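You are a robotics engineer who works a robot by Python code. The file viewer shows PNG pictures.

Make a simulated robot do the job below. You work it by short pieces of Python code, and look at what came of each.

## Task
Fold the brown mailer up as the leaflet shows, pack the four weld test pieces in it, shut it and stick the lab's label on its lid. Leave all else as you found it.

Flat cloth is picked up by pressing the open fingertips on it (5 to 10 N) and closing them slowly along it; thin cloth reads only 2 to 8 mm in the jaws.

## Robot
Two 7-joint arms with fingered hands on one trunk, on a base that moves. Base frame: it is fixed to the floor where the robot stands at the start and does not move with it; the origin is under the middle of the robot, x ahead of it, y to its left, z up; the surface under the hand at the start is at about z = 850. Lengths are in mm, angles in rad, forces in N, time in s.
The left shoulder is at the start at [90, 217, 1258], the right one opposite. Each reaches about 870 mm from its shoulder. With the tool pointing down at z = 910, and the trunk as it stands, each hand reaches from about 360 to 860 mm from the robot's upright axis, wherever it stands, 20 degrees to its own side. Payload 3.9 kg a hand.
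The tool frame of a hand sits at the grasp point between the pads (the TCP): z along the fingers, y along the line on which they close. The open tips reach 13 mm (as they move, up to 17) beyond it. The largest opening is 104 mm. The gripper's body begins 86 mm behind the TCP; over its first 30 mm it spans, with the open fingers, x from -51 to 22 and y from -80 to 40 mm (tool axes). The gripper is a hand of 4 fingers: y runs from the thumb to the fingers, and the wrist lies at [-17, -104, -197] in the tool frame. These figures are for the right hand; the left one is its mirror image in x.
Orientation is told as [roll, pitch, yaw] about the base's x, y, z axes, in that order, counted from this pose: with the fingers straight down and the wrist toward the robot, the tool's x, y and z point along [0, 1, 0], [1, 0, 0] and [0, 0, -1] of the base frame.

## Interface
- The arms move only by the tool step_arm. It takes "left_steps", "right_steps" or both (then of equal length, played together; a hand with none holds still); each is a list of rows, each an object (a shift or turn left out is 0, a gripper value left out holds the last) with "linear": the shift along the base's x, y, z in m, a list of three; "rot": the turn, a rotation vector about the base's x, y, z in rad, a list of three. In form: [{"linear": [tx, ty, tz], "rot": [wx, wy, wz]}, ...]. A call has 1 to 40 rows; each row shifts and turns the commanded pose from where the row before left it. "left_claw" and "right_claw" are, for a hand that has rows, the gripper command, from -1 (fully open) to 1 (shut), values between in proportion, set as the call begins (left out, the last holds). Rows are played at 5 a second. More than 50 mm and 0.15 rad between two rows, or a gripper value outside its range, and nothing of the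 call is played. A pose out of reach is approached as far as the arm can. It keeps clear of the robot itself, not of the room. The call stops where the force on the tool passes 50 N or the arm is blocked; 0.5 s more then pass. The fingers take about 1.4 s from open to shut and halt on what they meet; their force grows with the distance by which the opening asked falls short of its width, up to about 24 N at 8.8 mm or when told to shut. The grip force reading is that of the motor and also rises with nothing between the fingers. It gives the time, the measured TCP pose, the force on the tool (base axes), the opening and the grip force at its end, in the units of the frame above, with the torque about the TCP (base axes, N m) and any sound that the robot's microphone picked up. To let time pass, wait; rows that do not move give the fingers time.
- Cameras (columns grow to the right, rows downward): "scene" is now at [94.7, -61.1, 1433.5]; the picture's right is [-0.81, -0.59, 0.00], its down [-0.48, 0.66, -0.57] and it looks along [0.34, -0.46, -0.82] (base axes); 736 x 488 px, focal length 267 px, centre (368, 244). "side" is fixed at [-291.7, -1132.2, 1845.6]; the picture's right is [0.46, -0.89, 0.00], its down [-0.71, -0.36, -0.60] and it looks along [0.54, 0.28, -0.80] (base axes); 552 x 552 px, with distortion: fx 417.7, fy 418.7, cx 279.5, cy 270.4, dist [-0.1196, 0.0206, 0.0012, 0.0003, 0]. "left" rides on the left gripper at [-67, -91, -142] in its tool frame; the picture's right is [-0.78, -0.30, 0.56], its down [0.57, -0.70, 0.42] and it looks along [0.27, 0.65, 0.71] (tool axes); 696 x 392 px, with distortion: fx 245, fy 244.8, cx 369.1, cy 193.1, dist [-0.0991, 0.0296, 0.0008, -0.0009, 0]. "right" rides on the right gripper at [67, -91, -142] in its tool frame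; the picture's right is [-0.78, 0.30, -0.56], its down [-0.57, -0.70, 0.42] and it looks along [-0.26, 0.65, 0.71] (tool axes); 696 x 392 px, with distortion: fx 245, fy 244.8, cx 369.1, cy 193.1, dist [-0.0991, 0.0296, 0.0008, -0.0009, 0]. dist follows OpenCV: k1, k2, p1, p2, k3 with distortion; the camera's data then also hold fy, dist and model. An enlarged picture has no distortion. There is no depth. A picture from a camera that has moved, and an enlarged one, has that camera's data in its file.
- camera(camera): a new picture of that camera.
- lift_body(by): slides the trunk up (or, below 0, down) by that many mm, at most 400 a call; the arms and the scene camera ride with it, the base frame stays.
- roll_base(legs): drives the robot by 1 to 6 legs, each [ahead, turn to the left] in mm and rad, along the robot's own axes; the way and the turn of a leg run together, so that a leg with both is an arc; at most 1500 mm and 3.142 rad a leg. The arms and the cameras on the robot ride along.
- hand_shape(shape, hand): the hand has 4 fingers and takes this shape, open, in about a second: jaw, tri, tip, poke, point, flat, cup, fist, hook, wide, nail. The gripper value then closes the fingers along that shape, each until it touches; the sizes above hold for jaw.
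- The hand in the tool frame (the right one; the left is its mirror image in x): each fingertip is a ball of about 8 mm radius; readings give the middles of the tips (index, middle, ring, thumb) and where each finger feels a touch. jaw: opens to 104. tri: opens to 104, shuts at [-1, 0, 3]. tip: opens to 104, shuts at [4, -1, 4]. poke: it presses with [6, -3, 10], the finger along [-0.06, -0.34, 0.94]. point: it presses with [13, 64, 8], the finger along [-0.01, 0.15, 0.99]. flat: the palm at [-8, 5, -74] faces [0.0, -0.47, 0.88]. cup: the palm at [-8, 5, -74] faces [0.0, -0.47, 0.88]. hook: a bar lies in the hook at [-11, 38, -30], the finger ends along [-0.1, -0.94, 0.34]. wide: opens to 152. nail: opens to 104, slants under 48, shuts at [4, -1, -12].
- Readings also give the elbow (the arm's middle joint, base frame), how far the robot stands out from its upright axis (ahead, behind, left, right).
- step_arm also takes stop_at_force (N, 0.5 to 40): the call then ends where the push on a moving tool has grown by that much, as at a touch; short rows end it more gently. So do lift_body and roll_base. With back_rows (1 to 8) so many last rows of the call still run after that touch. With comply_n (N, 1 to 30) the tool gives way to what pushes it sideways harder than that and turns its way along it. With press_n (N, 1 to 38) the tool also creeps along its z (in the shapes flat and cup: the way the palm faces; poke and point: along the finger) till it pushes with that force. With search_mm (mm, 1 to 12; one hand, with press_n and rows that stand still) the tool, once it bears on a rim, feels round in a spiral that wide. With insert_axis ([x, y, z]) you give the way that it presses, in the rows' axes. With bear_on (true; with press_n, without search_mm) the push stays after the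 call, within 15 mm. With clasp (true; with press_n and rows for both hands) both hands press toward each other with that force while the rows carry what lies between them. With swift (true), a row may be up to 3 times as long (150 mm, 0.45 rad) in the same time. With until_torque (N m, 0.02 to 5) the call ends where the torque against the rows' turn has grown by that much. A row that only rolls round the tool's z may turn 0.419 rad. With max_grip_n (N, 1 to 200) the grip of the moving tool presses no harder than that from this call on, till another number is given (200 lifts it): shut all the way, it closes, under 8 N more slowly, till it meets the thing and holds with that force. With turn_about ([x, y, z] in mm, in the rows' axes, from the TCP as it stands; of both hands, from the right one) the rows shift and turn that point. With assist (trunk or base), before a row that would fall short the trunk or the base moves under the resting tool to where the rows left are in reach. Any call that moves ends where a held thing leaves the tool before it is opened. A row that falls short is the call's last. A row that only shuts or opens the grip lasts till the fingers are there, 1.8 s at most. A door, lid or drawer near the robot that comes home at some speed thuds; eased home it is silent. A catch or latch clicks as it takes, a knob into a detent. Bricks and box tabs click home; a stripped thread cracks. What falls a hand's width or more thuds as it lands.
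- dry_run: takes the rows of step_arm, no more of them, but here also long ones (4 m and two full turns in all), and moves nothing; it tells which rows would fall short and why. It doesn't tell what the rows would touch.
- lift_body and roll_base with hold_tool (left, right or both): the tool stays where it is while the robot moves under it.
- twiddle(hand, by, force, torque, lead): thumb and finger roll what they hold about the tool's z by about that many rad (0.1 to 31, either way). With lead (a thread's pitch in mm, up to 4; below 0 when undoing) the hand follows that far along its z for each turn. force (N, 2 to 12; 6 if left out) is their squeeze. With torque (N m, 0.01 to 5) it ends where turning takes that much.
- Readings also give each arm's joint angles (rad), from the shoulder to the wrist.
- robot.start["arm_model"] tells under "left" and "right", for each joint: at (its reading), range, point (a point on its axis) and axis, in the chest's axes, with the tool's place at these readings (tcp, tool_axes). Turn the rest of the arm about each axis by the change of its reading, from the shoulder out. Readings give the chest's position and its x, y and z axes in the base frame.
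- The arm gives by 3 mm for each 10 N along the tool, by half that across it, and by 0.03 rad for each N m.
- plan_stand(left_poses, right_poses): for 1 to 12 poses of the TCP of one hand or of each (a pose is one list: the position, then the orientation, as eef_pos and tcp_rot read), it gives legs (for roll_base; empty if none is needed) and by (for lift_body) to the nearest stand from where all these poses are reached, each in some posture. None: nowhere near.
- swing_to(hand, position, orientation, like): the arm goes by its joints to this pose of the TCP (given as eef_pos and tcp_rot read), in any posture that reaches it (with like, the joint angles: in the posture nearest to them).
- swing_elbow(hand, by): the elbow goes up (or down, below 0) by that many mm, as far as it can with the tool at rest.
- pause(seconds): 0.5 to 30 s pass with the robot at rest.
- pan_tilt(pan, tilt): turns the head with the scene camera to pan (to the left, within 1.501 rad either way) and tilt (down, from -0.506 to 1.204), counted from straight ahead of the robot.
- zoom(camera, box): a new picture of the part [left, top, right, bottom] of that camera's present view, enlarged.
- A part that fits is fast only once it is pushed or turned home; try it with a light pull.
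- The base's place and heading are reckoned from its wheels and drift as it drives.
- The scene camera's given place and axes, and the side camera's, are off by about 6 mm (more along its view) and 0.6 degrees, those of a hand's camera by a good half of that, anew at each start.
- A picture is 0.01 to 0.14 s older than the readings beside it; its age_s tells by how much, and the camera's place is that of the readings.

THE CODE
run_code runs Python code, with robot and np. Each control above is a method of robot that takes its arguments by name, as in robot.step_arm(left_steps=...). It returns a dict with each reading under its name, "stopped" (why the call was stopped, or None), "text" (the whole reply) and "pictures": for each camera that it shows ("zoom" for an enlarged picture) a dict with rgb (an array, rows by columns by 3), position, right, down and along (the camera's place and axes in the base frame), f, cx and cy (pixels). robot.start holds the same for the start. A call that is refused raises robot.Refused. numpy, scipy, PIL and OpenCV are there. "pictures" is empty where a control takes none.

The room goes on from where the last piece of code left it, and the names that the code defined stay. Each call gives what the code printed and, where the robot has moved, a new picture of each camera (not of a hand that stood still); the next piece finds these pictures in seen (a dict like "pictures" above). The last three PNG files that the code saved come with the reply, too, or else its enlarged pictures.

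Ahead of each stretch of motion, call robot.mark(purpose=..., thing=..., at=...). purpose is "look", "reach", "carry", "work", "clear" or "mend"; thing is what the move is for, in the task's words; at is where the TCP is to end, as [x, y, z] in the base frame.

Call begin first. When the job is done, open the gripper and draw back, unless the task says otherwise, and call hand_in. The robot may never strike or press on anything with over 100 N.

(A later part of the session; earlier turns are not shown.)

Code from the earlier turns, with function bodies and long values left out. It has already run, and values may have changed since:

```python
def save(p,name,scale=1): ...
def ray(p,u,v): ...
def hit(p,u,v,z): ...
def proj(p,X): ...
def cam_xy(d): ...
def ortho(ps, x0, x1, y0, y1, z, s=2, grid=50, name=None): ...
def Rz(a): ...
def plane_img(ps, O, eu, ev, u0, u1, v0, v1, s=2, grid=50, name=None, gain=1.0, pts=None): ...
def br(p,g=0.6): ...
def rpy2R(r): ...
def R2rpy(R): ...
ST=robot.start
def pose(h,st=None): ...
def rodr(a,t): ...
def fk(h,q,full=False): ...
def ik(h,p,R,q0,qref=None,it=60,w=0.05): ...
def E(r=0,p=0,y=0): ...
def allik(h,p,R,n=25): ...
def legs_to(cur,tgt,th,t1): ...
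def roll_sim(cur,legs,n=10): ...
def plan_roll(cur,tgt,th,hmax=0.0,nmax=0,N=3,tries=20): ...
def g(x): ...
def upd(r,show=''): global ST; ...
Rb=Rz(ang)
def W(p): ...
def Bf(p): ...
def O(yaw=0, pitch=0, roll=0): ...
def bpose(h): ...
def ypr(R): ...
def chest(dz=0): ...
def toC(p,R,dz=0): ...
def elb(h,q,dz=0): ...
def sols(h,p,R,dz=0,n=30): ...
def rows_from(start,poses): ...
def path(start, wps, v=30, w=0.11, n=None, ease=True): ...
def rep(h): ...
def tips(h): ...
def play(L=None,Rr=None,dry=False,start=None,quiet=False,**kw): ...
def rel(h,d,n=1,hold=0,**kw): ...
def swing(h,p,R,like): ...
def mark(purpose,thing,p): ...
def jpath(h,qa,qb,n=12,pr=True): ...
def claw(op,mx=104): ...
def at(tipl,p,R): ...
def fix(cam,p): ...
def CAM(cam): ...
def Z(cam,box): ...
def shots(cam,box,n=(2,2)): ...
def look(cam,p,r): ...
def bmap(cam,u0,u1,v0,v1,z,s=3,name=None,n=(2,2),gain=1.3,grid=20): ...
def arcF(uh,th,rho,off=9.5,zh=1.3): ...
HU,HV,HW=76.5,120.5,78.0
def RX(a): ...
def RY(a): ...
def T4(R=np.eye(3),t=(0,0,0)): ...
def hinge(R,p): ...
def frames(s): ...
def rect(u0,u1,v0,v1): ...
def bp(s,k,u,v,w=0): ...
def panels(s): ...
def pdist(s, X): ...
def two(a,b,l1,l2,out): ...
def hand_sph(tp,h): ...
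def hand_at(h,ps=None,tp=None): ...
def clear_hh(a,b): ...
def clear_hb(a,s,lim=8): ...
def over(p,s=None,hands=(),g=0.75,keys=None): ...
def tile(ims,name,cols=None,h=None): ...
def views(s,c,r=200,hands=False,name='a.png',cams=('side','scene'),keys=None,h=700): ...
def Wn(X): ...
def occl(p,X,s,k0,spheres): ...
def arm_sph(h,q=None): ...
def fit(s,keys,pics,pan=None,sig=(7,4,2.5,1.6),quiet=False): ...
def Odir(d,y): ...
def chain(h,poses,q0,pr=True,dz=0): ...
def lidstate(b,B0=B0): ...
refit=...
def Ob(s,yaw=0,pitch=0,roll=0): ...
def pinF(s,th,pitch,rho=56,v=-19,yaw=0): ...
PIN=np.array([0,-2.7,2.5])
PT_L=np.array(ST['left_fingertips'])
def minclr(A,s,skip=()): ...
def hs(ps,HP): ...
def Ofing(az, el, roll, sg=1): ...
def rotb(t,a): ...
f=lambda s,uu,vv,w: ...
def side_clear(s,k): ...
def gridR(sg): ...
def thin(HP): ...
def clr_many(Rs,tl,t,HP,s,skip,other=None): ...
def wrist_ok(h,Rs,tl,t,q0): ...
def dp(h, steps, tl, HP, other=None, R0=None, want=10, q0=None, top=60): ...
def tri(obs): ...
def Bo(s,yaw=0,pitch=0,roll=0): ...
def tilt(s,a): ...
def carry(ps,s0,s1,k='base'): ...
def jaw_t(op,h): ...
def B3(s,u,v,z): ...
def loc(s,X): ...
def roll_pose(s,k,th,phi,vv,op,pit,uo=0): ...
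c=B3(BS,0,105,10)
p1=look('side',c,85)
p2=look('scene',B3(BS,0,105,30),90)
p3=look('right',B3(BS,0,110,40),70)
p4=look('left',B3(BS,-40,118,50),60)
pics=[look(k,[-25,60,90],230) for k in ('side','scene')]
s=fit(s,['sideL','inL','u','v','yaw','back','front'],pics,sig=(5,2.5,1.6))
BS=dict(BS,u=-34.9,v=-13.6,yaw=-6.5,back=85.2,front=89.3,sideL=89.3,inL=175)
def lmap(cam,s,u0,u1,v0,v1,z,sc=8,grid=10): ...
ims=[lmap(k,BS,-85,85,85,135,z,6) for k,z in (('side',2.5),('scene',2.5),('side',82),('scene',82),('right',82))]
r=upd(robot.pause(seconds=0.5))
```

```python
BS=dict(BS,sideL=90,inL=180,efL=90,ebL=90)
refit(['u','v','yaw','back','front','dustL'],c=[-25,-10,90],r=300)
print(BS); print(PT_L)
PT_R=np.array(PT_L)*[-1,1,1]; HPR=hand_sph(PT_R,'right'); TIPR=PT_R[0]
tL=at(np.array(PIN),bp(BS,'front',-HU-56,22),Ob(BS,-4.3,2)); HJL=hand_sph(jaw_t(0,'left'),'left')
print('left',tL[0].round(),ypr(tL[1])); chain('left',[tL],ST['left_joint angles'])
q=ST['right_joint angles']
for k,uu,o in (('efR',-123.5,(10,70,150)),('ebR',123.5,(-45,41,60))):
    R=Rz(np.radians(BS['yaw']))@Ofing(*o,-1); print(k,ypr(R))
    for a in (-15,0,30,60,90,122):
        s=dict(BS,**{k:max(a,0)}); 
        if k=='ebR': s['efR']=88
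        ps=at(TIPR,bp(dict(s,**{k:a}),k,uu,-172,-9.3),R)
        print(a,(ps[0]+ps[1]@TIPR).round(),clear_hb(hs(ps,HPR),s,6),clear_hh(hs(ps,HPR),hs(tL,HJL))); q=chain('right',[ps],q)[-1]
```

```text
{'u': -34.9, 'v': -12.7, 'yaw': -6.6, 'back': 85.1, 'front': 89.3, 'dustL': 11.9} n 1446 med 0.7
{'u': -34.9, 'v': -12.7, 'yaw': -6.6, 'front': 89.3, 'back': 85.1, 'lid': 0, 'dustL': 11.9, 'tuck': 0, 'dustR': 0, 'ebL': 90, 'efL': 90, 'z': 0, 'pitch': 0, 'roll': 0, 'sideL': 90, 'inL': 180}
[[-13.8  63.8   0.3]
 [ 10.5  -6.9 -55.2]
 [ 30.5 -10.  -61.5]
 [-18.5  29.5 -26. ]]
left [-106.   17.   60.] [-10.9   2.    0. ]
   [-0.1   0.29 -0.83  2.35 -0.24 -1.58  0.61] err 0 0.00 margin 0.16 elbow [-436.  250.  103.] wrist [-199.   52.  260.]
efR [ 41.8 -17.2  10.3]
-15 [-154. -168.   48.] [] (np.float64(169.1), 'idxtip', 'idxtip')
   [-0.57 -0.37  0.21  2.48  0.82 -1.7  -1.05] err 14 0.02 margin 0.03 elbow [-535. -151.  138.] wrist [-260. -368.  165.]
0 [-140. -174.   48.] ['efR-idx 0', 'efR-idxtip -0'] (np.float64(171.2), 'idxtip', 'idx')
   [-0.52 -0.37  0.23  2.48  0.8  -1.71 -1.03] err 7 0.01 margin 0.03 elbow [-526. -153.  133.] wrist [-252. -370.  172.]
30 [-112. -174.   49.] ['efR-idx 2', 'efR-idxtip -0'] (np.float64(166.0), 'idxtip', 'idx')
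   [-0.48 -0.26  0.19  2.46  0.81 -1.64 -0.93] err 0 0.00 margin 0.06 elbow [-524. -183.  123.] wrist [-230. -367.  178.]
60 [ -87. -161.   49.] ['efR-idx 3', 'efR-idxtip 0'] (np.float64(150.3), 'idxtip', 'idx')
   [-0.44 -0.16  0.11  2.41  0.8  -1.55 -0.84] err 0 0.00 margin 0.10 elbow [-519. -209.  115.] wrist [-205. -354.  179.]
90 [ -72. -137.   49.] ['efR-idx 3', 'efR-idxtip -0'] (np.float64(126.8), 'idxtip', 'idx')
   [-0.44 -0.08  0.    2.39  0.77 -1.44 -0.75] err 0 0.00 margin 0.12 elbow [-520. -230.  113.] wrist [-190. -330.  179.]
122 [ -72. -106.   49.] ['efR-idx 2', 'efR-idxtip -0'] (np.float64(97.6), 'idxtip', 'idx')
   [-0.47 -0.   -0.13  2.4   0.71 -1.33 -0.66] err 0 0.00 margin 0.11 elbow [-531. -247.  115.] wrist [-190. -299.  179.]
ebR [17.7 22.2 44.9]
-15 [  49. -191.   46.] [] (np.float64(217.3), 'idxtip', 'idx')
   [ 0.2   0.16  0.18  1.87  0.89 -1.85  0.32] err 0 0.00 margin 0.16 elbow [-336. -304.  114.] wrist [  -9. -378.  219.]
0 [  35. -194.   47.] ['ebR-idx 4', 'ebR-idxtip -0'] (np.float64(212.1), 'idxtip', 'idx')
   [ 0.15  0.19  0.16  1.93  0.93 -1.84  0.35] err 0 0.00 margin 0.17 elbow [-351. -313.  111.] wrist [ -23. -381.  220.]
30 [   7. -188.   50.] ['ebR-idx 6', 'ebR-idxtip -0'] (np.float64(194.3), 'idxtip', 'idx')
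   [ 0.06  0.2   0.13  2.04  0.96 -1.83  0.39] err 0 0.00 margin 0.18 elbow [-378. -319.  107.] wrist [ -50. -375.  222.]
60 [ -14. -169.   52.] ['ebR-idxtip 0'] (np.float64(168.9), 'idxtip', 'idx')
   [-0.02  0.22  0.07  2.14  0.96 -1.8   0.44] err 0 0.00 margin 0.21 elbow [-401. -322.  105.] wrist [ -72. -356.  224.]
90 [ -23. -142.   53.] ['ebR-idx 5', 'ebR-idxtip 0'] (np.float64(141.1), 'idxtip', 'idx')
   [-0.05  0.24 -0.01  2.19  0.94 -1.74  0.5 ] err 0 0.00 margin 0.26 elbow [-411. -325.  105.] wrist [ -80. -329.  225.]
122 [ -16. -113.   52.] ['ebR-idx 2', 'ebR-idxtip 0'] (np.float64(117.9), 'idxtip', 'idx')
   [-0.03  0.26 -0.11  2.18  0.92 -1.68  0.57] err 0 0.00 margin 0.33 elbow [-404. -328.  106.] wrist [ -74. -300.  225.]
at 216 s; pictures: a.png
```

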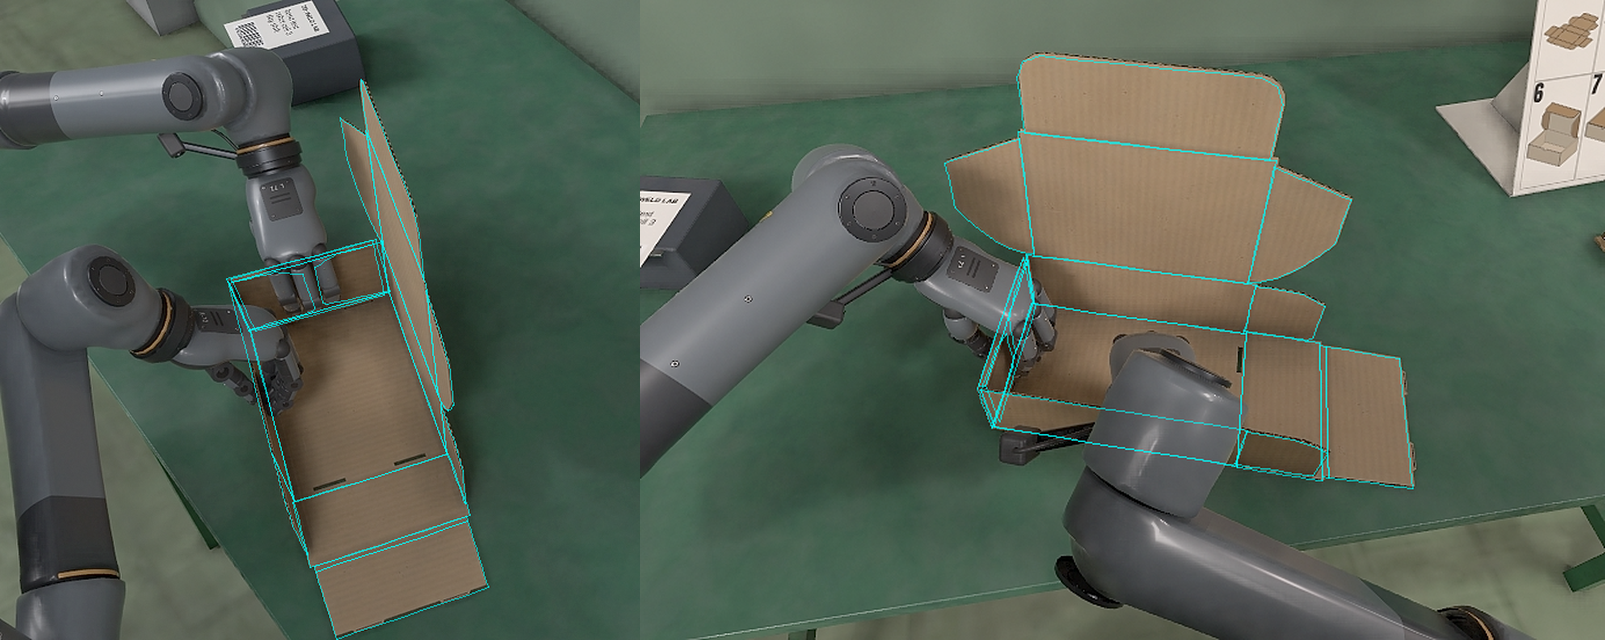

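```python
sG=dict(BS,u=-10,v=-20,yaw=0)
Ref=Ofing(10,70,150,-1); Reb=Ofing(-45,41,60,-1)
hovR=at(TIPR,[-118,-205,118],Ref)
pl,Rl=bpose('left'); pr,Rr_=bpose('right')
Lp=[(pl,Rl)]*2+path((pl,Rl),[(pl+[0,0,35],Rl),(pl+[-4,-6,72],Ob(BS,-82,0)),(tL[0]+[12,25,48],Ob(BS,-30,1)),(tL[0]+[0,0,36],tL[1]),tL],v=28,w=0.13)
Rp=[(pr,Rr_)]*2+path((pr,Rr_),[(pr+[0,-3,42],Rr_),(pr+[-3,-90,62],O(14,-4,3)),hovR],n=12)
HLo=hand_sph(jaw_t(40,'left'),'left'); HRo=hand_sph(jaw_t(40,'right'),'right')
Rp2=Rp+[Rp[-1]]*(len(Lp)-len(Rp))
for a,b in zip(Lp,Rp2): print(a[0].round(),b[0].round(),minclr(hs(a,HLo),BS),minclr(hs(b,HRo),BS),clear_hh(hs(a,HLo),hs(b,HRo)))
r=play(Lp,Rp,dry=True)
q=ST['right_joint angles']
for k,uu,R in (('efR',-123.5,Ref),('ebR',123.5,Reb)):
    q=chain('right',[at(TIPR,bp(dict(sG,**{k:a}),k,uu,-172,-9.3),R) for a in (-15,60,122)],q)[-1]
```

```text
[-33. 106.  32.] [-108.  -27.   58.] (14.7, 'inL-ringtip') (13.2, 'front-thtip') (np.float64(63.4), 'idx', 'idx')
[-33. 106.  32.] [-108.  -27.   58.] (14.7, 'inL-ringtip') (13.2, 'front-thtip') (np.float64(63.4), 'idx', 'idx')
[-33. 106.  47.] [-108.  -27.   80.] (14.7, 'inL-ringtip') (12.8, 'front-thtip') (np.float64(65.0), 'idx', 'idx')
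[-33. 106.  66.] [-108.  -29.   99.] (14.7, 'inL-ringtip') (18.9, 'front-thtip') (np.float64(67.2), 'idx', 'idx')
[-35. 104.  92.] [-108.  -43.  108.] (15.8, 'sideL-thtip') (24.1, 'front-thtip') (np.float64(73.6), 'idx', 'idx')
[-38.  99. 104.] [-109.  -76.  116.] (18.3, 'sideL-thtip') (27.8, 'front-thtip') (np.float64(97.6), 'idx', 'idx')
[-44.  93. 105.] [-111. -112.  119.] (15.3, 'sideL-thtip') (28.7, 'front-thtip') (np.float64(125.2), 'idx', 'idx')
[-51.  86. 106.] [-113. -139.  119.] (13.8, 'sideL-thtip') (31.2, 'efR-thtip') (np.float64(143.0), 'idx', 'idx')
[-61.  77. 107.] [-117. -166.  119.] (14.8, 'spL-thtip') (31.9, 'efR-thtip') (np.float64(159.6), 'idx', 'idx')
[-71.  68. 107.] [-123. -190.  117.] (19.9, 'inL-thtip') (41.2, 'efR-thtip') (np.float64(175.0), 'idx', 'idx')
[-81.  59. 108.] [-129. -212.  113.] (16.8, 'front-thtip') (41.5, 'efR-idxtip') (np.float64(189.2), 'idx', 'idx')
[-89.  50. 108.] [-136. -232.  109.] (17.5, 'front-thtip') (44.4, 'efR-idxtip') (np.float64(202.2), 'idx', 'idx')
[-95.  42. 108.] [-142. -247.  103.] (20.0, 'front-thtip') (46.3, 'efR-idxtip') (np.float64(214.3), 'idx', 'idx')
[-99.  33. 107.] [-148. -259.   97.] (21.9, 'front-thtip') (49.0, 'efR-idxtip') (np.float64(223.0), 'idx', 'idx')
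[-103.   25.  104.] [-148. -259.   97.] (22.5, 'front-thtip') (49.0, 'efR-idxtip') (np.float64(218.6), 'idx', 'idx')
[-106.   19.  100.] [-148. -259.   97.] (21.8, 'front-thtip') (49.0, 'efR-idxtip') (np.float64(216.8), 'idx', 'idx')
[-106.   17.   95.] [-148. -259.   97.] (19.9, 'front-thtip') (49.0, 'efR-idxtip') (np.float64(209.6), 'cam', 'idx')
[-106.   17.   80.] [-148. -259.   97.] (16.3, 'front-thtip') (49.0, 'efR-idxtip') (np.float64(203.2), 'cam', 'idx')
[-106.   17.   60.] [-148. -259.   97.] (16.5, 'front-thtip') (49.0, 'efR-idxtip') (np.float64(196.4), 'cam', 'idx')
right hand would fall short: row 7, 8, 9, 10, 11, 12, 13, 14 (row 7: the arm would meet the robot's body; short by 12.0 mm and 0.035 rad; another posture of the arm reaches the last pose; with assist the robot looks for a place from which the rows are in reach)
left fingertips at the last pose, as now bent (base frame): [[228.0, -390.0, 904.0], [242.0, -377.0, 904.0], [256.0, -363.0, 907.0], [220.0, -370.0, 907.0]]
right fingertips at the last pose, as now bent (base frame): [[40.0, -572.0, 944.0], [45.0, -589.0, 940.0], [47.0, -608.0, 940.0], [29.0, -582.0, 939.0]]
   [-0.51  0.27  0.15  2.39  1.17 -1.37 -0.77] err 0 0.00 margin 0.12 elbow [-549. -331.  133.] wrist [-205. -393.  178.]
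   [-0.3   0.35  0.06  2.24  1.13 -1.31 -0.67] err 0 0.00 margin 0.27 elbow [-487. -356.  121.] wrist [-140. -378.  179.]
   [-0.26  0.36 -0.12  2.26  1.   -1.21 -0.54] err 0 0.00 margin 0.25 elbow [-476. -356.  118.] wrist [-131. -323.  179.]
   [ 0.36  0.46 -0.03  1.62  1.19 -1.67  0.31] err 0 0.00 margin 0.34 elbow [-289. -375.  156.] wrist [  58. -380.  219.]
   [ 0.15  0.48 -0.03  1.92  1.2  -1.67  0.42] err 0 0.00 margin 0.34 elbow [-348. -387.  138.] wrist [  -7. -365.  224.]
   [ 0.15  0.46 -0.16  1.99  1.14 -1.6   0.53] err 0 0.00 margin 0.41 elbow [-349. -378.  133.] wrist [ -16. -309.  225.]
at 216 s; pictures: scene, side
```

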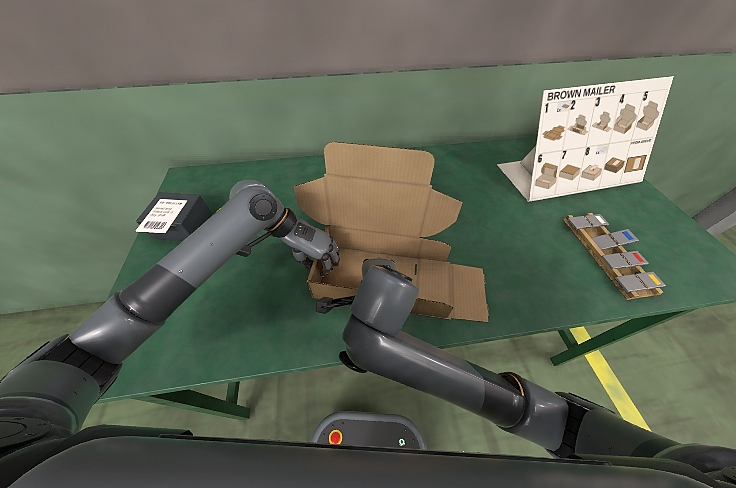

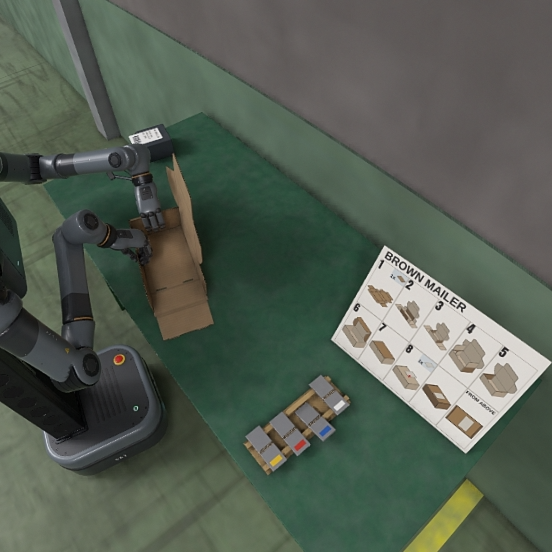

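```python
print(Bf(np.array(ST['right_elbow'])).round())
for mid,om,tip in (([-85,-110,105],(22,-6,4),[-60,-215,112]),([-70,-110,105],(22,-6,4),[-40,-225,112]),([-90,-110,102],(35,-8,4),[-70,-240,108])):
    hovR=at(TIPR,tip,Ref)
    Rp=[(pr,Rr_)]*2+path((pr,Rr_),[(pr+[2,-3,40],Rr_),(np.array(mid,float),O(*om)),hovR],n=12)
    print(hovR[0].round(),min(minclr(hs(b,HRo),BS) for b in Rp[3:]))
    r=robot.dry_run(right_steps=rows_from((pr,Rr_),Rp)); print(r['text'].split('\n')[0])
_=chain('right',Rp[2::2],ST['right_joint angles'])
```

```text
[-338. -336.  118.]
[ -90. -269.   91.] (11.3, 'front-thtip')
right hand would fall short: row 12 (row 12: the arm can't take that pose from this posture; short by 23.0 mm and 0.07 rad; another posture of the arm reaches the last pose; with assist the robot looks for a place from which the rows are in reach)
[ -70. -279.   91.] (11.7, 'front-thtip')
every row is in reach
[-100. -294.   87.] (8.3, 'front-thtip')
every row is in reach
   [ 0.25  0.33 -1.06  2.28 -0.19 -1.83  1.09] err 0 0.00 margin 0.17 elbow [-334. -321.  118.] wrist [-205.  -47.  286.]
   [ 0.22  0.42 -0.99  2.37 -0.11 -1.71  0.95] err 0 0.00 margin 0.14 elbow [-342. -348.  123.] wrist [-203.  -81.  295.]
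   [ 0.01  0.51 -0.76  2.48  0.06 -1.44  0.57] err 0 0.00 margin 0.03 elbow [-399. -379.  125.] wrist [-190. -153.  288.]
   [-0.31 -0.28 -0.35  2.48  0.14 -1.61 -0.51] err 0 0.00 margin 0.03 elbow [-478. -167.  116.] wrist [-177. -237.  277.]
   [-0.2  -0.29  0.07  2.48  0.52 -1.79 -0.71] err 0 0.00 margin 0.03 elbow [-448. -177.  109.] wrist [-170. -326.  261.]
   [-0.13 -0.11  0.39  2.39  0.93 -1.87 -0.75] err 0 0.00 margin 0.12 elbow [-434. -238.   97.] wrist [-166. -411.  245.]
at 216 s; pictures: scene, side
```

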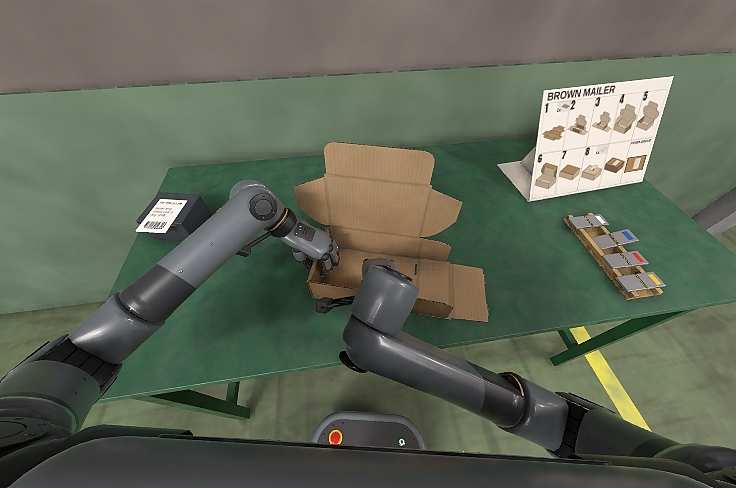

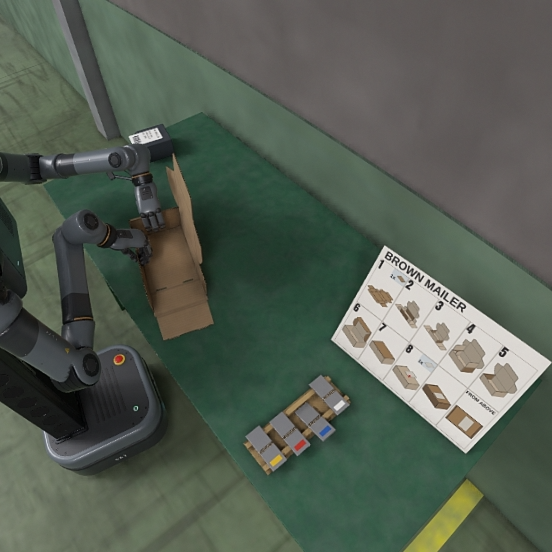

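```python
hovR=at(TIPR,[45,-268,78],Reb)
Rp=[(pr,Rr_)]*2+path((pr,Rr_),[(pr+[3,-3,40],Rr_),(np.array([-62.,-110,108]),O(10,4,8)),(np.array([-30.,-225,95]),O(15,14,28)),hovR],n=15)
Rp2=Rp+[Rp[-1]]*(len(Lp)-len(Rp))
for a,b in zip(Lp,Rp2): print(a[0].round(),b[0].round(),minclr(hs(a,HLo),BS),minclr(hs(b,HRo),BS),clear_hh(hs(a,HLo),hs(b,HRo)))
print(minclr(hs(hovR,HPR),BS),minclr(hs(hovR,HPR),sG))
r=robot.dry_run(right_steps=rows_from((pr,Rr_),Rp)+[{'linear':[0,0,0]}]*(len(Lp)-len(Rp)),left_steps=rows_from((pl,Rl),Lp)); print(r['text'].split('\n')[0])
_=chain('right',Rp[2::2],ST['right_joint angles'])
```

```text
[-33. 106.  32.] [-108.  -27.   58.] (14.7, 'inL-ringtip') (13.2, 'front-thtip') (np.float64(63.4), 'idx', 'idx')
[-33. 106.  32.] [-108.  -27.   58.] (14.7, 'inL-ringtip') (13.2, 'front-thtip') (np.float64(63.4), 'idx', 'idx')
[-33. 106.  47.] [-108.  -27.   77.] (14.7, 'inL-ringtip') (12.3, 'front-thtip') (np.float64(64.3), 'idx', 'idx')
[-33. 106.  66.] [-106.  -29.   95.] (14.7, 'inL-ringtip') (14.7, 'front-thtip') (np.float64(65.4), 'idx', 'idx')
[-35. 104.  92.] [-102.  -35.  101.] (15.8, 'sideL-thtip') (15.3, 'front-thtip') (np.float64(64.3), 'idx', 'idx')
[-38.  99. 104.] [-91. -53. 104.] (18.3, 'sideL-thtip') (14.6, 'front-thtip') (np.float64(75.1), 'idx', 'idx')
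[-44.  93. 105.] [-76. -79. 107.] (15.3, 'sideL-thtip') (22.0, 'front-thtip') (np.float64(95.7), 'idx', 'idx')
[-51.  86. 106.] [ -63. -107.  108.] (13.8, 'sideL-thtip') (33.8, 'front-thtip') (np.float64(117.8), 'idx', 'idx')
[-61.  77. 107.] [ -54. -133.  107.] (14.8, 'spL-thtip') (24.2, 'dustR-ring') (np.float64(138.7), 'idx', 'idx')
[-71.  68. 107.] [ -47. -159.  103.] (19.9, 'inL-thtip') (12.1, 'dustR-ring') (np.float64(159.8), 'idx', 'idxtip')
[-81.  59. 108.] [ -40. -185.   99.] (16.8, 'front-thtip') (6.7, 'dustR-mid') (np.float64(180.8), 'idx', 'idxtip')
[-89.  50. 108.] [ -34. -210.   96.] (17.5, 'front-thtip') (8.9, 'dustR-idx') (np.float64(201.4), 'idx', 'idxtip')
[-95.  42. 108.] [ -28. -234.   95.] (20.0, 'front-thtip') (25.1, 'dustR-idx') (np.float64(220.4), 'idx', 'idxtip')
[-99.  33. 107.] [ -22. -255.   94.] (21.9, 'front-thtip') (34.8, 'ebR-idx') (np.float64(236.5), 'idx', 'idxtip')
[-103.   25.  104.] [ -16. -273.   94.] (22.5, 'front-thtip') (45.3, 'ebR-idxtip') (np.float64(250.4), 'idx', 'idxtip')
[-106.   19.  100.] [ -12. -290.   93.] (21.8, 'front-thtip') (53.9, 'inR-ringtip') (np.float64(263.9), 'idx', 'idxtip')
[-106.   17.   95.] [  -8. -303.   93.] (19.9, 'front-thtip') (53.8, 'table-ringtip') (np.float64(277.6), 'idx', 'idxtip')
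[-106.   17.   80.] [  -8. -303.   93.] (16.3, 'front-thtip') (53.8, 'table-ringtip') (np.float64(275.8), 'idx', 'idxtip')
[-106.   17.   60.] [  -8. -303.   93.] (16.5, 'front-thtip') (53.8, 'table-ringtip') (np.float64(274.7), 'idx', 'idxtip')
(53.5, 'ebR-idxtip') (56.4, 'ebR-idxtip')
every row is in reach
   [ 0.24  0.34 -1.07  2.26 -0.2  -1.81  1.1 ] err 0 0.00 margin 0.20 elbow [-338. -324.  117.] wrist [-205.  -46.  277.]
   [ 0.24  0.32 -1.    2.31 -0.15 -1.84  1.03] err 0 0.00 margin 0.17 elbow [-335. -320.  117.] wrist [-197.  -60.  301.]
   [ 0.17  0.42 -0.77  2.39  0.06 -1.71  0.87] err 0 0.00 margin 0.12 elbow [-352. -353.  122.] wrist [-163. -126.  307.]
   [ 0.09  0.49 -0.49  2.4   0.37 -1.62  0.7 ] err 0 0.00 margin 0.11 elbow [-372. -379.  128.] wrist [-126. -204.  306.]
   [ 0.04  0.52 -0.22  2.31  0.72 -1.58  0.57] err 0 0.00 margin 0.20 elbow [-382. -394.  134.] wrist [ -89. -284.  293.]
   [ 0.07  0.56 -0.03  2.15  1.02 -1.61  0.46] err 0 0.00 margin 0.36 elbow [-375. -408.  144.] wrist [ -54. -358.  279.]
   [ 0.14  0.61  0.07  1.95  1.25 -1.68  0.37] err 0 0.00 margin 0.33 elbow [-353. -421.  158.] wrist [ -17. -417.  264.]
   [ 0.22  0.65  0.1   1.75  1.39 -1.74  0.3 ] err 0 0.00 margin 0.27 elbow [-333. -430.  171.] wrist [   9. -460.  251.]
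at 216 s; pictures: scene, side
```

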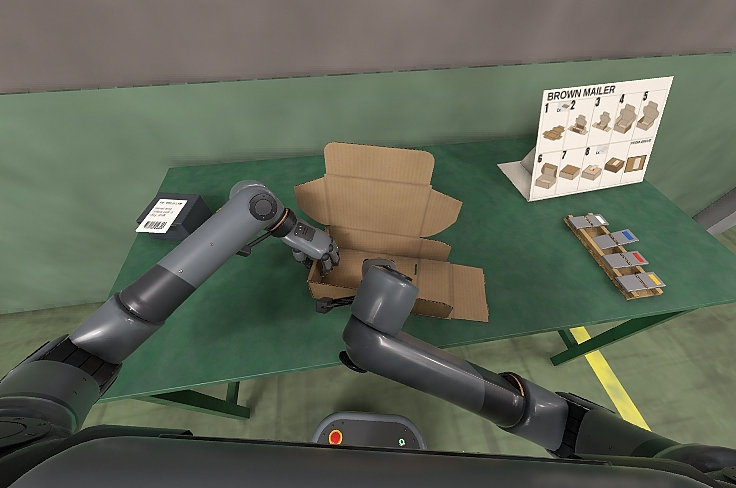

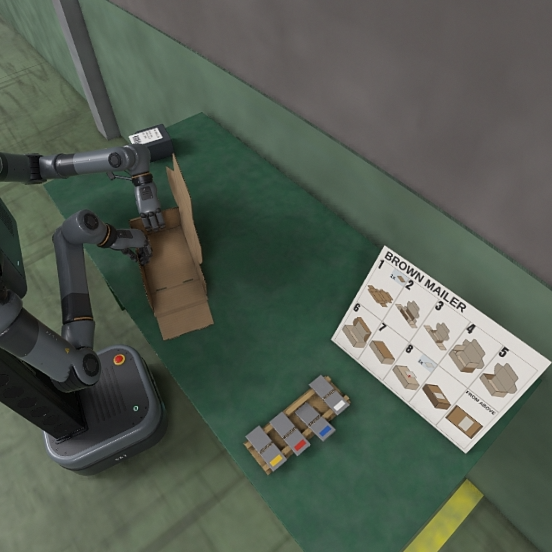

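```python
mark('clear','left wall of the mailer',pl)
r=upd(robot.step_arm(left_steps=[{'linear':[0,0,0]}],left_claw=claw(40))); rep('left'); print(loc(BS,tips('left')).round(1))
refit(['u','v','yaw','back'],c=[-25,-10,90],r=300,show=False)
ims=[lmap(k,BS,-85,85,85,135,z,5) for k,z in (('side',2.5),('scene',2.5),('side',82),('scene',82),('right',82))]
tile(ims,'a.png',5)
```

```text
> right_touch: [[7.6, 2.1, 4.4], [-9.8, -1.0, 4.1], [-28.6, -4.1, 0.1], [-0.3, -2.4, 1.4]]
  > heard: click, click
left t=218 pos [-32.8 106.1  32.1] ypr [-96.1  -0.2  -0.1] F [-0.4  0.6  0.3] T [-0.03 -0.01  0.02] open 38.8 grip 0.0 q [ 0.31  0.77 -0.44  1.99  1.39 -1.44 -0.93]
[[-19.9  90.1  28.2]
 [ -0.3  89.9  29.1]
 [ 21.2  90.2  31.7]
 [-12.1 147.4  28.7]]
{'u': -34.8, 'v': -12.6, 'yaw': -6.6, 'back': 85.0} n 1418 med 0.7
at 218 s; pictures: scene, left, side, a.png
```

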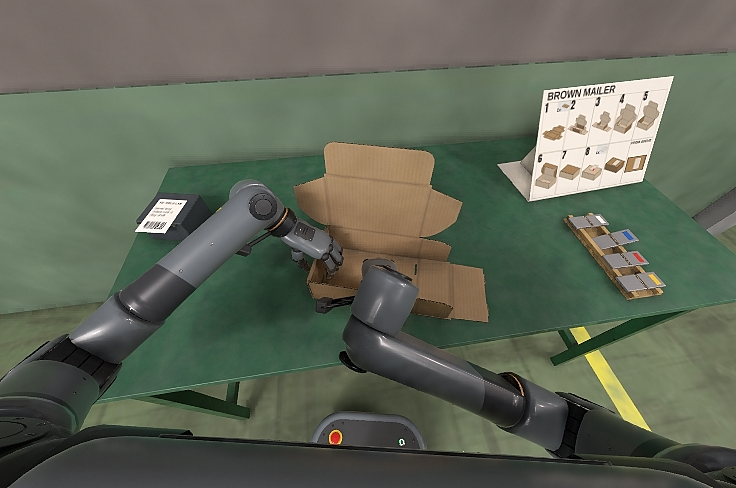

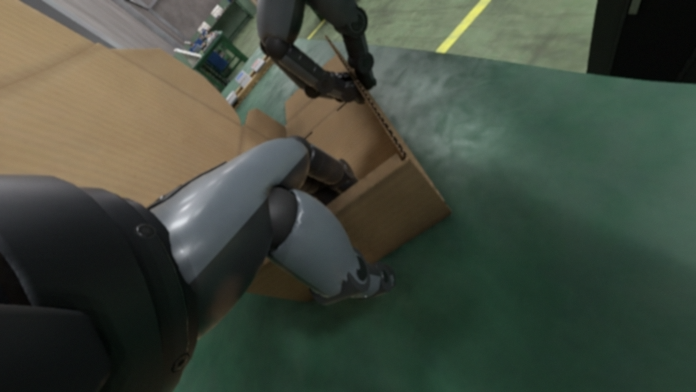

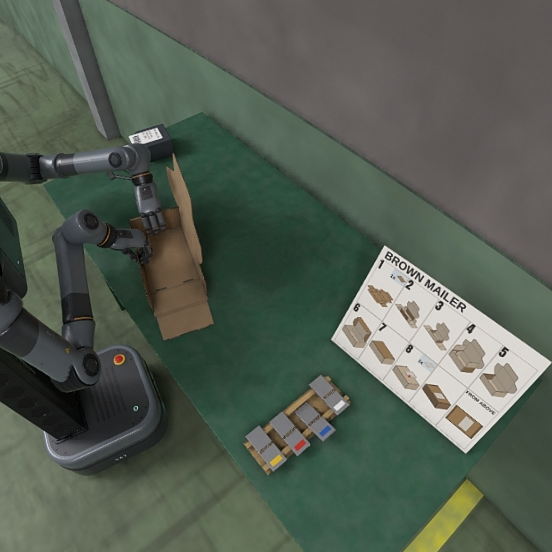

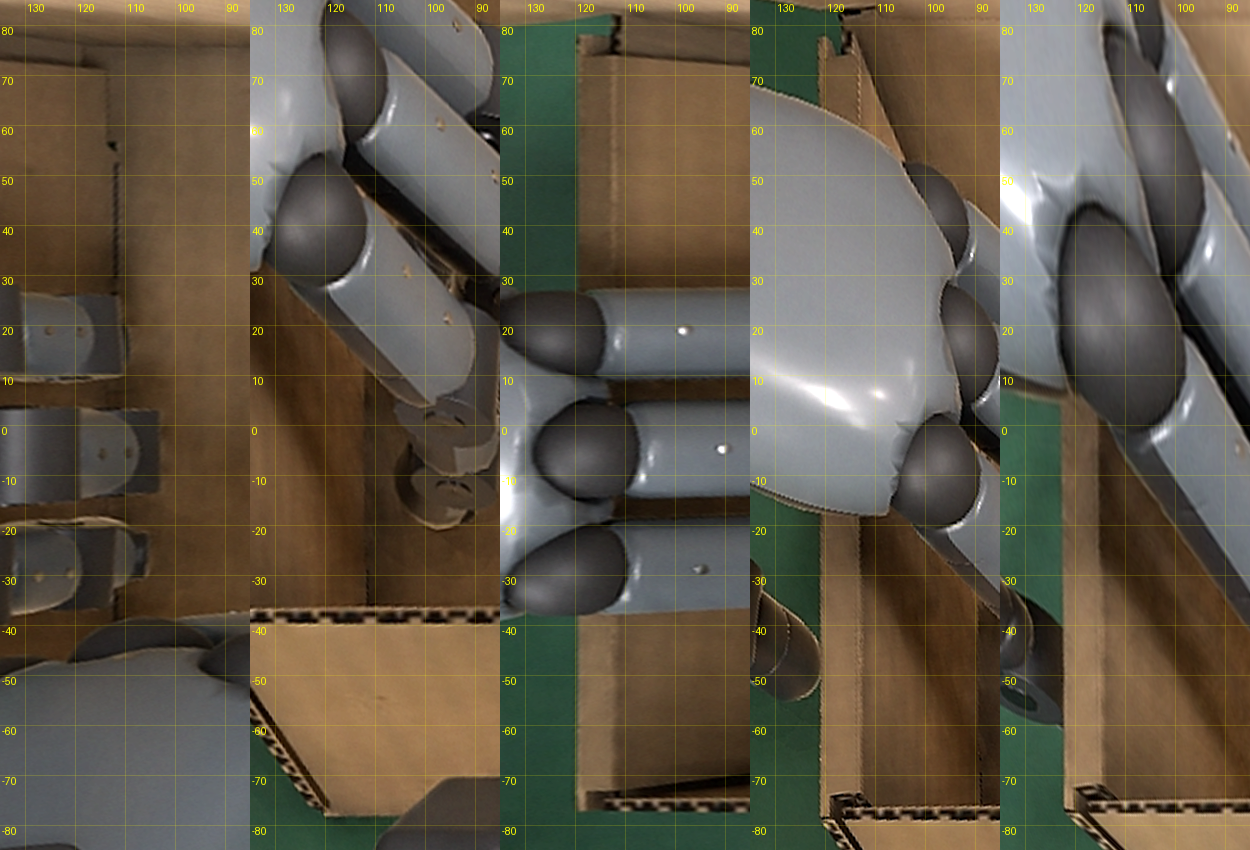

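```python
pl,Rl=bpose('left'); pr,Rr_=bpose('right')
tL=at(np.array(PIN),bp(dict(BS,front=88),'front',-HU-56,22),Ob(BS,-4.3,2))
Lp=path((pl,Rl),[(pl+[0,0,35],Rl),(pl+[-4,-6,72],Ob(BS,-82,0)),(tL[0]+[12,25,48],Ob(BS,-30,1)),(tL[0]+[0,0,36],tL[1]),tL],n=18)
Rp=[(pr,Rr_)]*2+path((pr,Rr_),[(pr+[3,-3,42],Rr_),(np.array([-66.,-110,109]),O(10,4,8)),(np.array([-44.,-228,97]),O(15,14,28)),hovR],n=16)
print(min(minclr(hs(b,HRo),BS) for b in Rp[3:]),min(clear_hh(hs(a,HLo),hs(b,HRo)) for a,b in zip(Lp,Rp)))
mark('reach','mailer front wall (left hand) and right back ear',tL[0])
play(Lp,Rp,right_claw=claw(40))
r=upd(robot.step_arm(left_steps=[{'linear':[0,0,0]}],left_claw=1)); rep('left')
r=upd(robot.hand_shape(shape='point',hand='right')); rep('right'); rep('left')
print(np.array(ST['right_fingertips']))
refit(['u','v','yaw','back','front'],c=[-25,-30,90],r=300,hands=True)
```

```text
(14.5, 'front-thtip') (np.float64(47.8), 'idx', 'idx')
left t=222 pos [-106.9   17.1   56.9] ypr [-11.2   2.2  -0.2] F [-0.1 -0.1 -0.9] T [ 0.02 -0.02 -0.01] open 39.0 grip 0.0 q [-0.04  0.4  -0.86  2.37 -0.17 -1.58  0.71]
right t=222 pos [  -9.1 -304.6   92.3] ypr [24.3 22.2 45. ] F [ 0.3 -0.2  0.4] T [-0.02 -0.02 -0.01] open 38.8 grip 0.1 q [ 0.22  0.63  0.11  1.76  1.37 -1.75  0.29]
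  > left_touch: [[-7.6, 2.4, 4.4], [11.7, 0.1, 3.4], [29.0, -1.3, 1.1], [1.2, -2.2, 2.8]]
left t=224 pos [-106.9   16.9   56.9] ypr [-11.3   2.2  -0.2] F [-0.1  0.7  0.2] T [-0.03 -0.07 -0.07] open 0.0 grip 24.0 q [-0.04  0.4  -0.86  2.37 -0.17 -1.58  0.71]
  > left_touch: [[-8.7, 2.7, 3.0], [11.2, 0.1, 4.2], [28.6, -1.9, 0.5], [0.7, -2.5, 1.8]]
right t=226 pos [  -9.1 -304.6   92.3] ypr [24.3 22.2 45. ] F [-0.7 -0.2  0.5] T [0.02 0.01 0.  ] open 0.0 grip 0.1 q [ 0.22  0.63  0.11  1.76  1.37 -1.75  0.3 ]
left t=226 pos [-106.9   16.9   56.9] ypr [-11.3   2.2  -0.3] F [ 0.7 -0.9 -1. ] T [-0.04 -0.01 -0.02] open 0.0 grip 24.2 q [-0.04  0.4  -0.86  2.37 -0.17 -1.57  0.71]
[[ 13.1  65.2  -1.8]
 [-10.8  -7.  -54.1]
 [-29.3 -11.1 -54.3]
 [ 19.3  32.1 -26.6]]
{'u': -38.0, 'v': -11.3, 'yaw': -5.6, 'back': 85.0, 'front': 92.7} n 1417 med 0.8
at 226 s; pictures: scene, right, left, side, a.png
```

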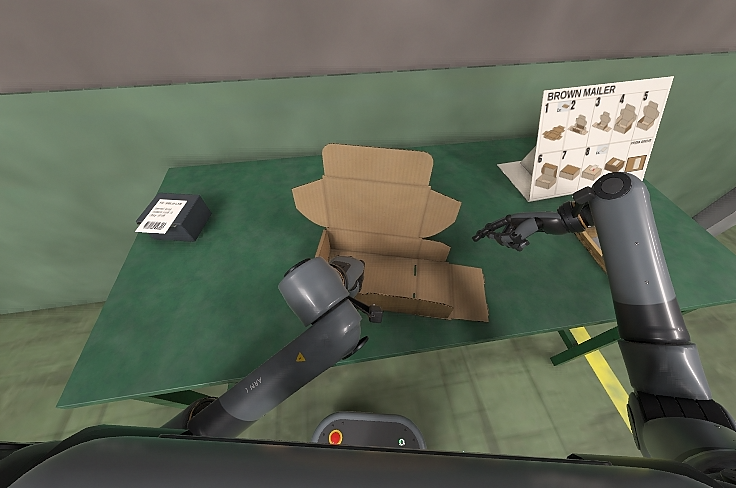

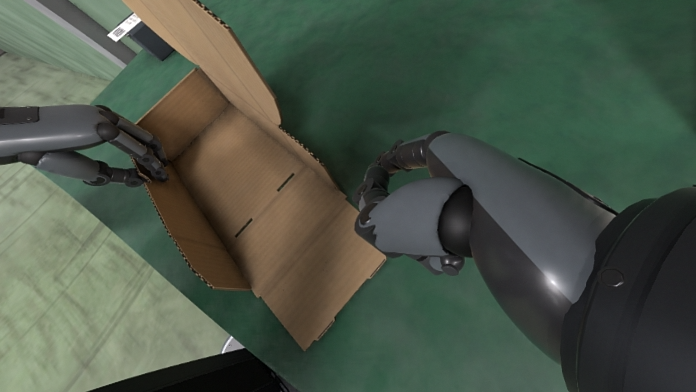

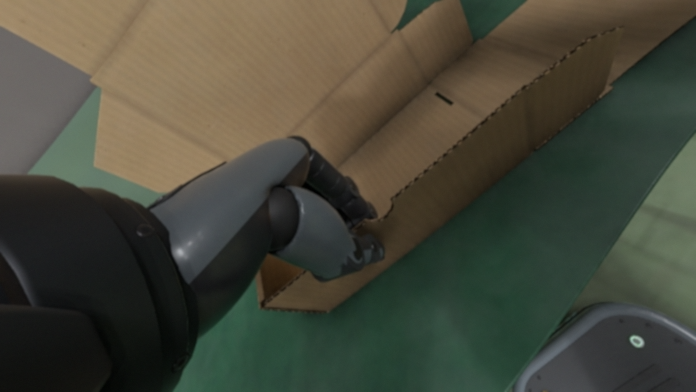

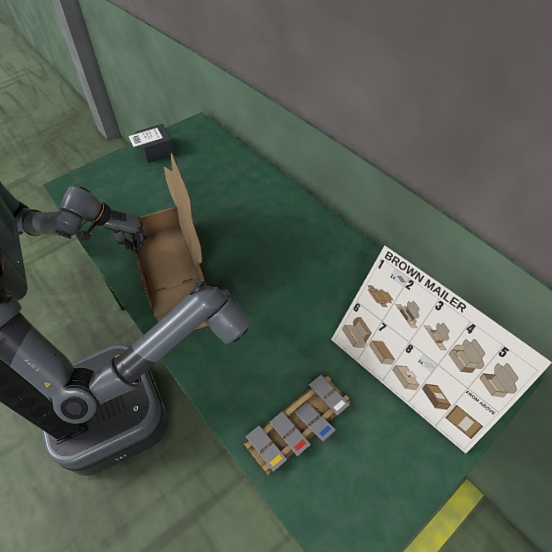

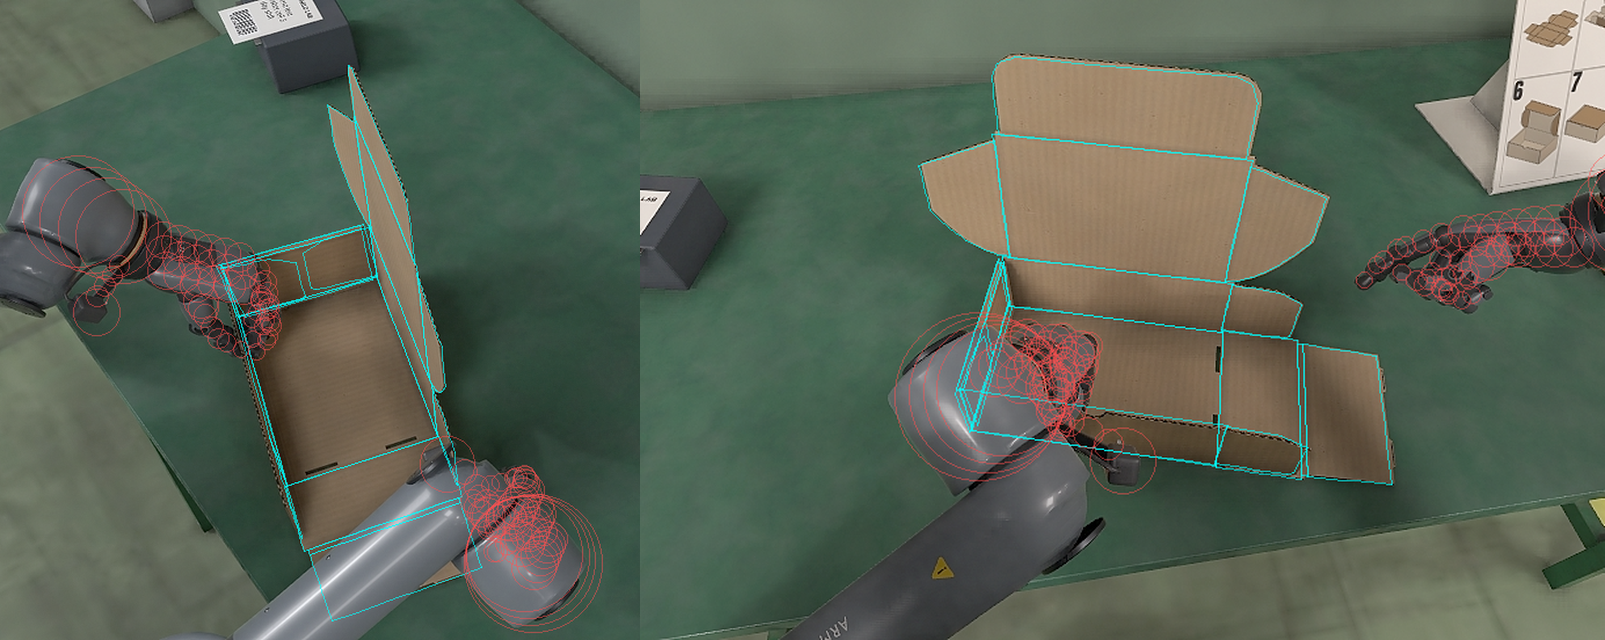

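```python
BS['front']=90
sG=dict(BS,u=-10,v=-20,yaw=0)
PT_R=np.array(ST['right_fingertips']); HPR=hand_sph(PT_R,'right'); TIPR=PT_R[0]
tl=carry(bpose('left'),BS,sG); tl=(tl[0]+[0,0,0.5],tl[1])
w=[at(TIPR,[92,-246,60],Reb)]
mark('carry','mailer a little farther out, squared',tl[0])
play(path(bpose('left'),[tl],n=5),path(bpose('right'),w,n=5))
r=upd(robot.step_arm(left_steps=[{'linear':[0,0,0]}]*2,press_n=9,bear_on=True)); rep('left')
BS=dict(sG); refit(['u','v','yaw','back','front'],c=[0,-30,90],r=300,hands=True)
```

```text
> left_touch: [[-7.6, 2.2, 4.3], [11.0, -0.4, 3.9], [28.7, -2.0, 1.1], [0.4, -2.2, 3.1]]
left t=228 pos [-81.9   0.8  57.1] ypr [-5.4  2.1 -0.2] F [ 0.4  0.4 -0.2] T [-0.04 -0.04 -0.05] open 0.0 grip 23.9 q [ 0.04  0.3  -0.86  2.26 -0.22 -1.63  0.79]
right t=228 pos [  36.9 -278.4   73.4] ypr [24.3 22.2 45. ] F [ 0.6 -0.7  0.6] T [0. 0. 0.] open 96.1 grip 0.1 q [ 0.35  0.59  0.    1.58  1.31 -1.68  0.26]
  > left_touch: [[-7.8, 2.1, 4.2], [11.0, 0.2, 4.2], [29.2, -2.1, -0.4], [-0.3, -2.3, 3.4]]
left t=229 pos [-81.2   0.2  56.5] ypr [-5.2  1.8 -0.3] F [-1.   0.9  9.7] T [-0.01 -0.03 -0.04] open 0.0 grip 23.7 q [ 0.04  0.3  -0.86  2.25 -0.22 -1.61  0.79]
{'u': -8.3, 'v': -19.3, 'yaw': 0.8, 'back': 85.5, 'front': 89.6} n 1287 med 0.8
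at 229 s; pictures: scene, right, left, side, a.png
```

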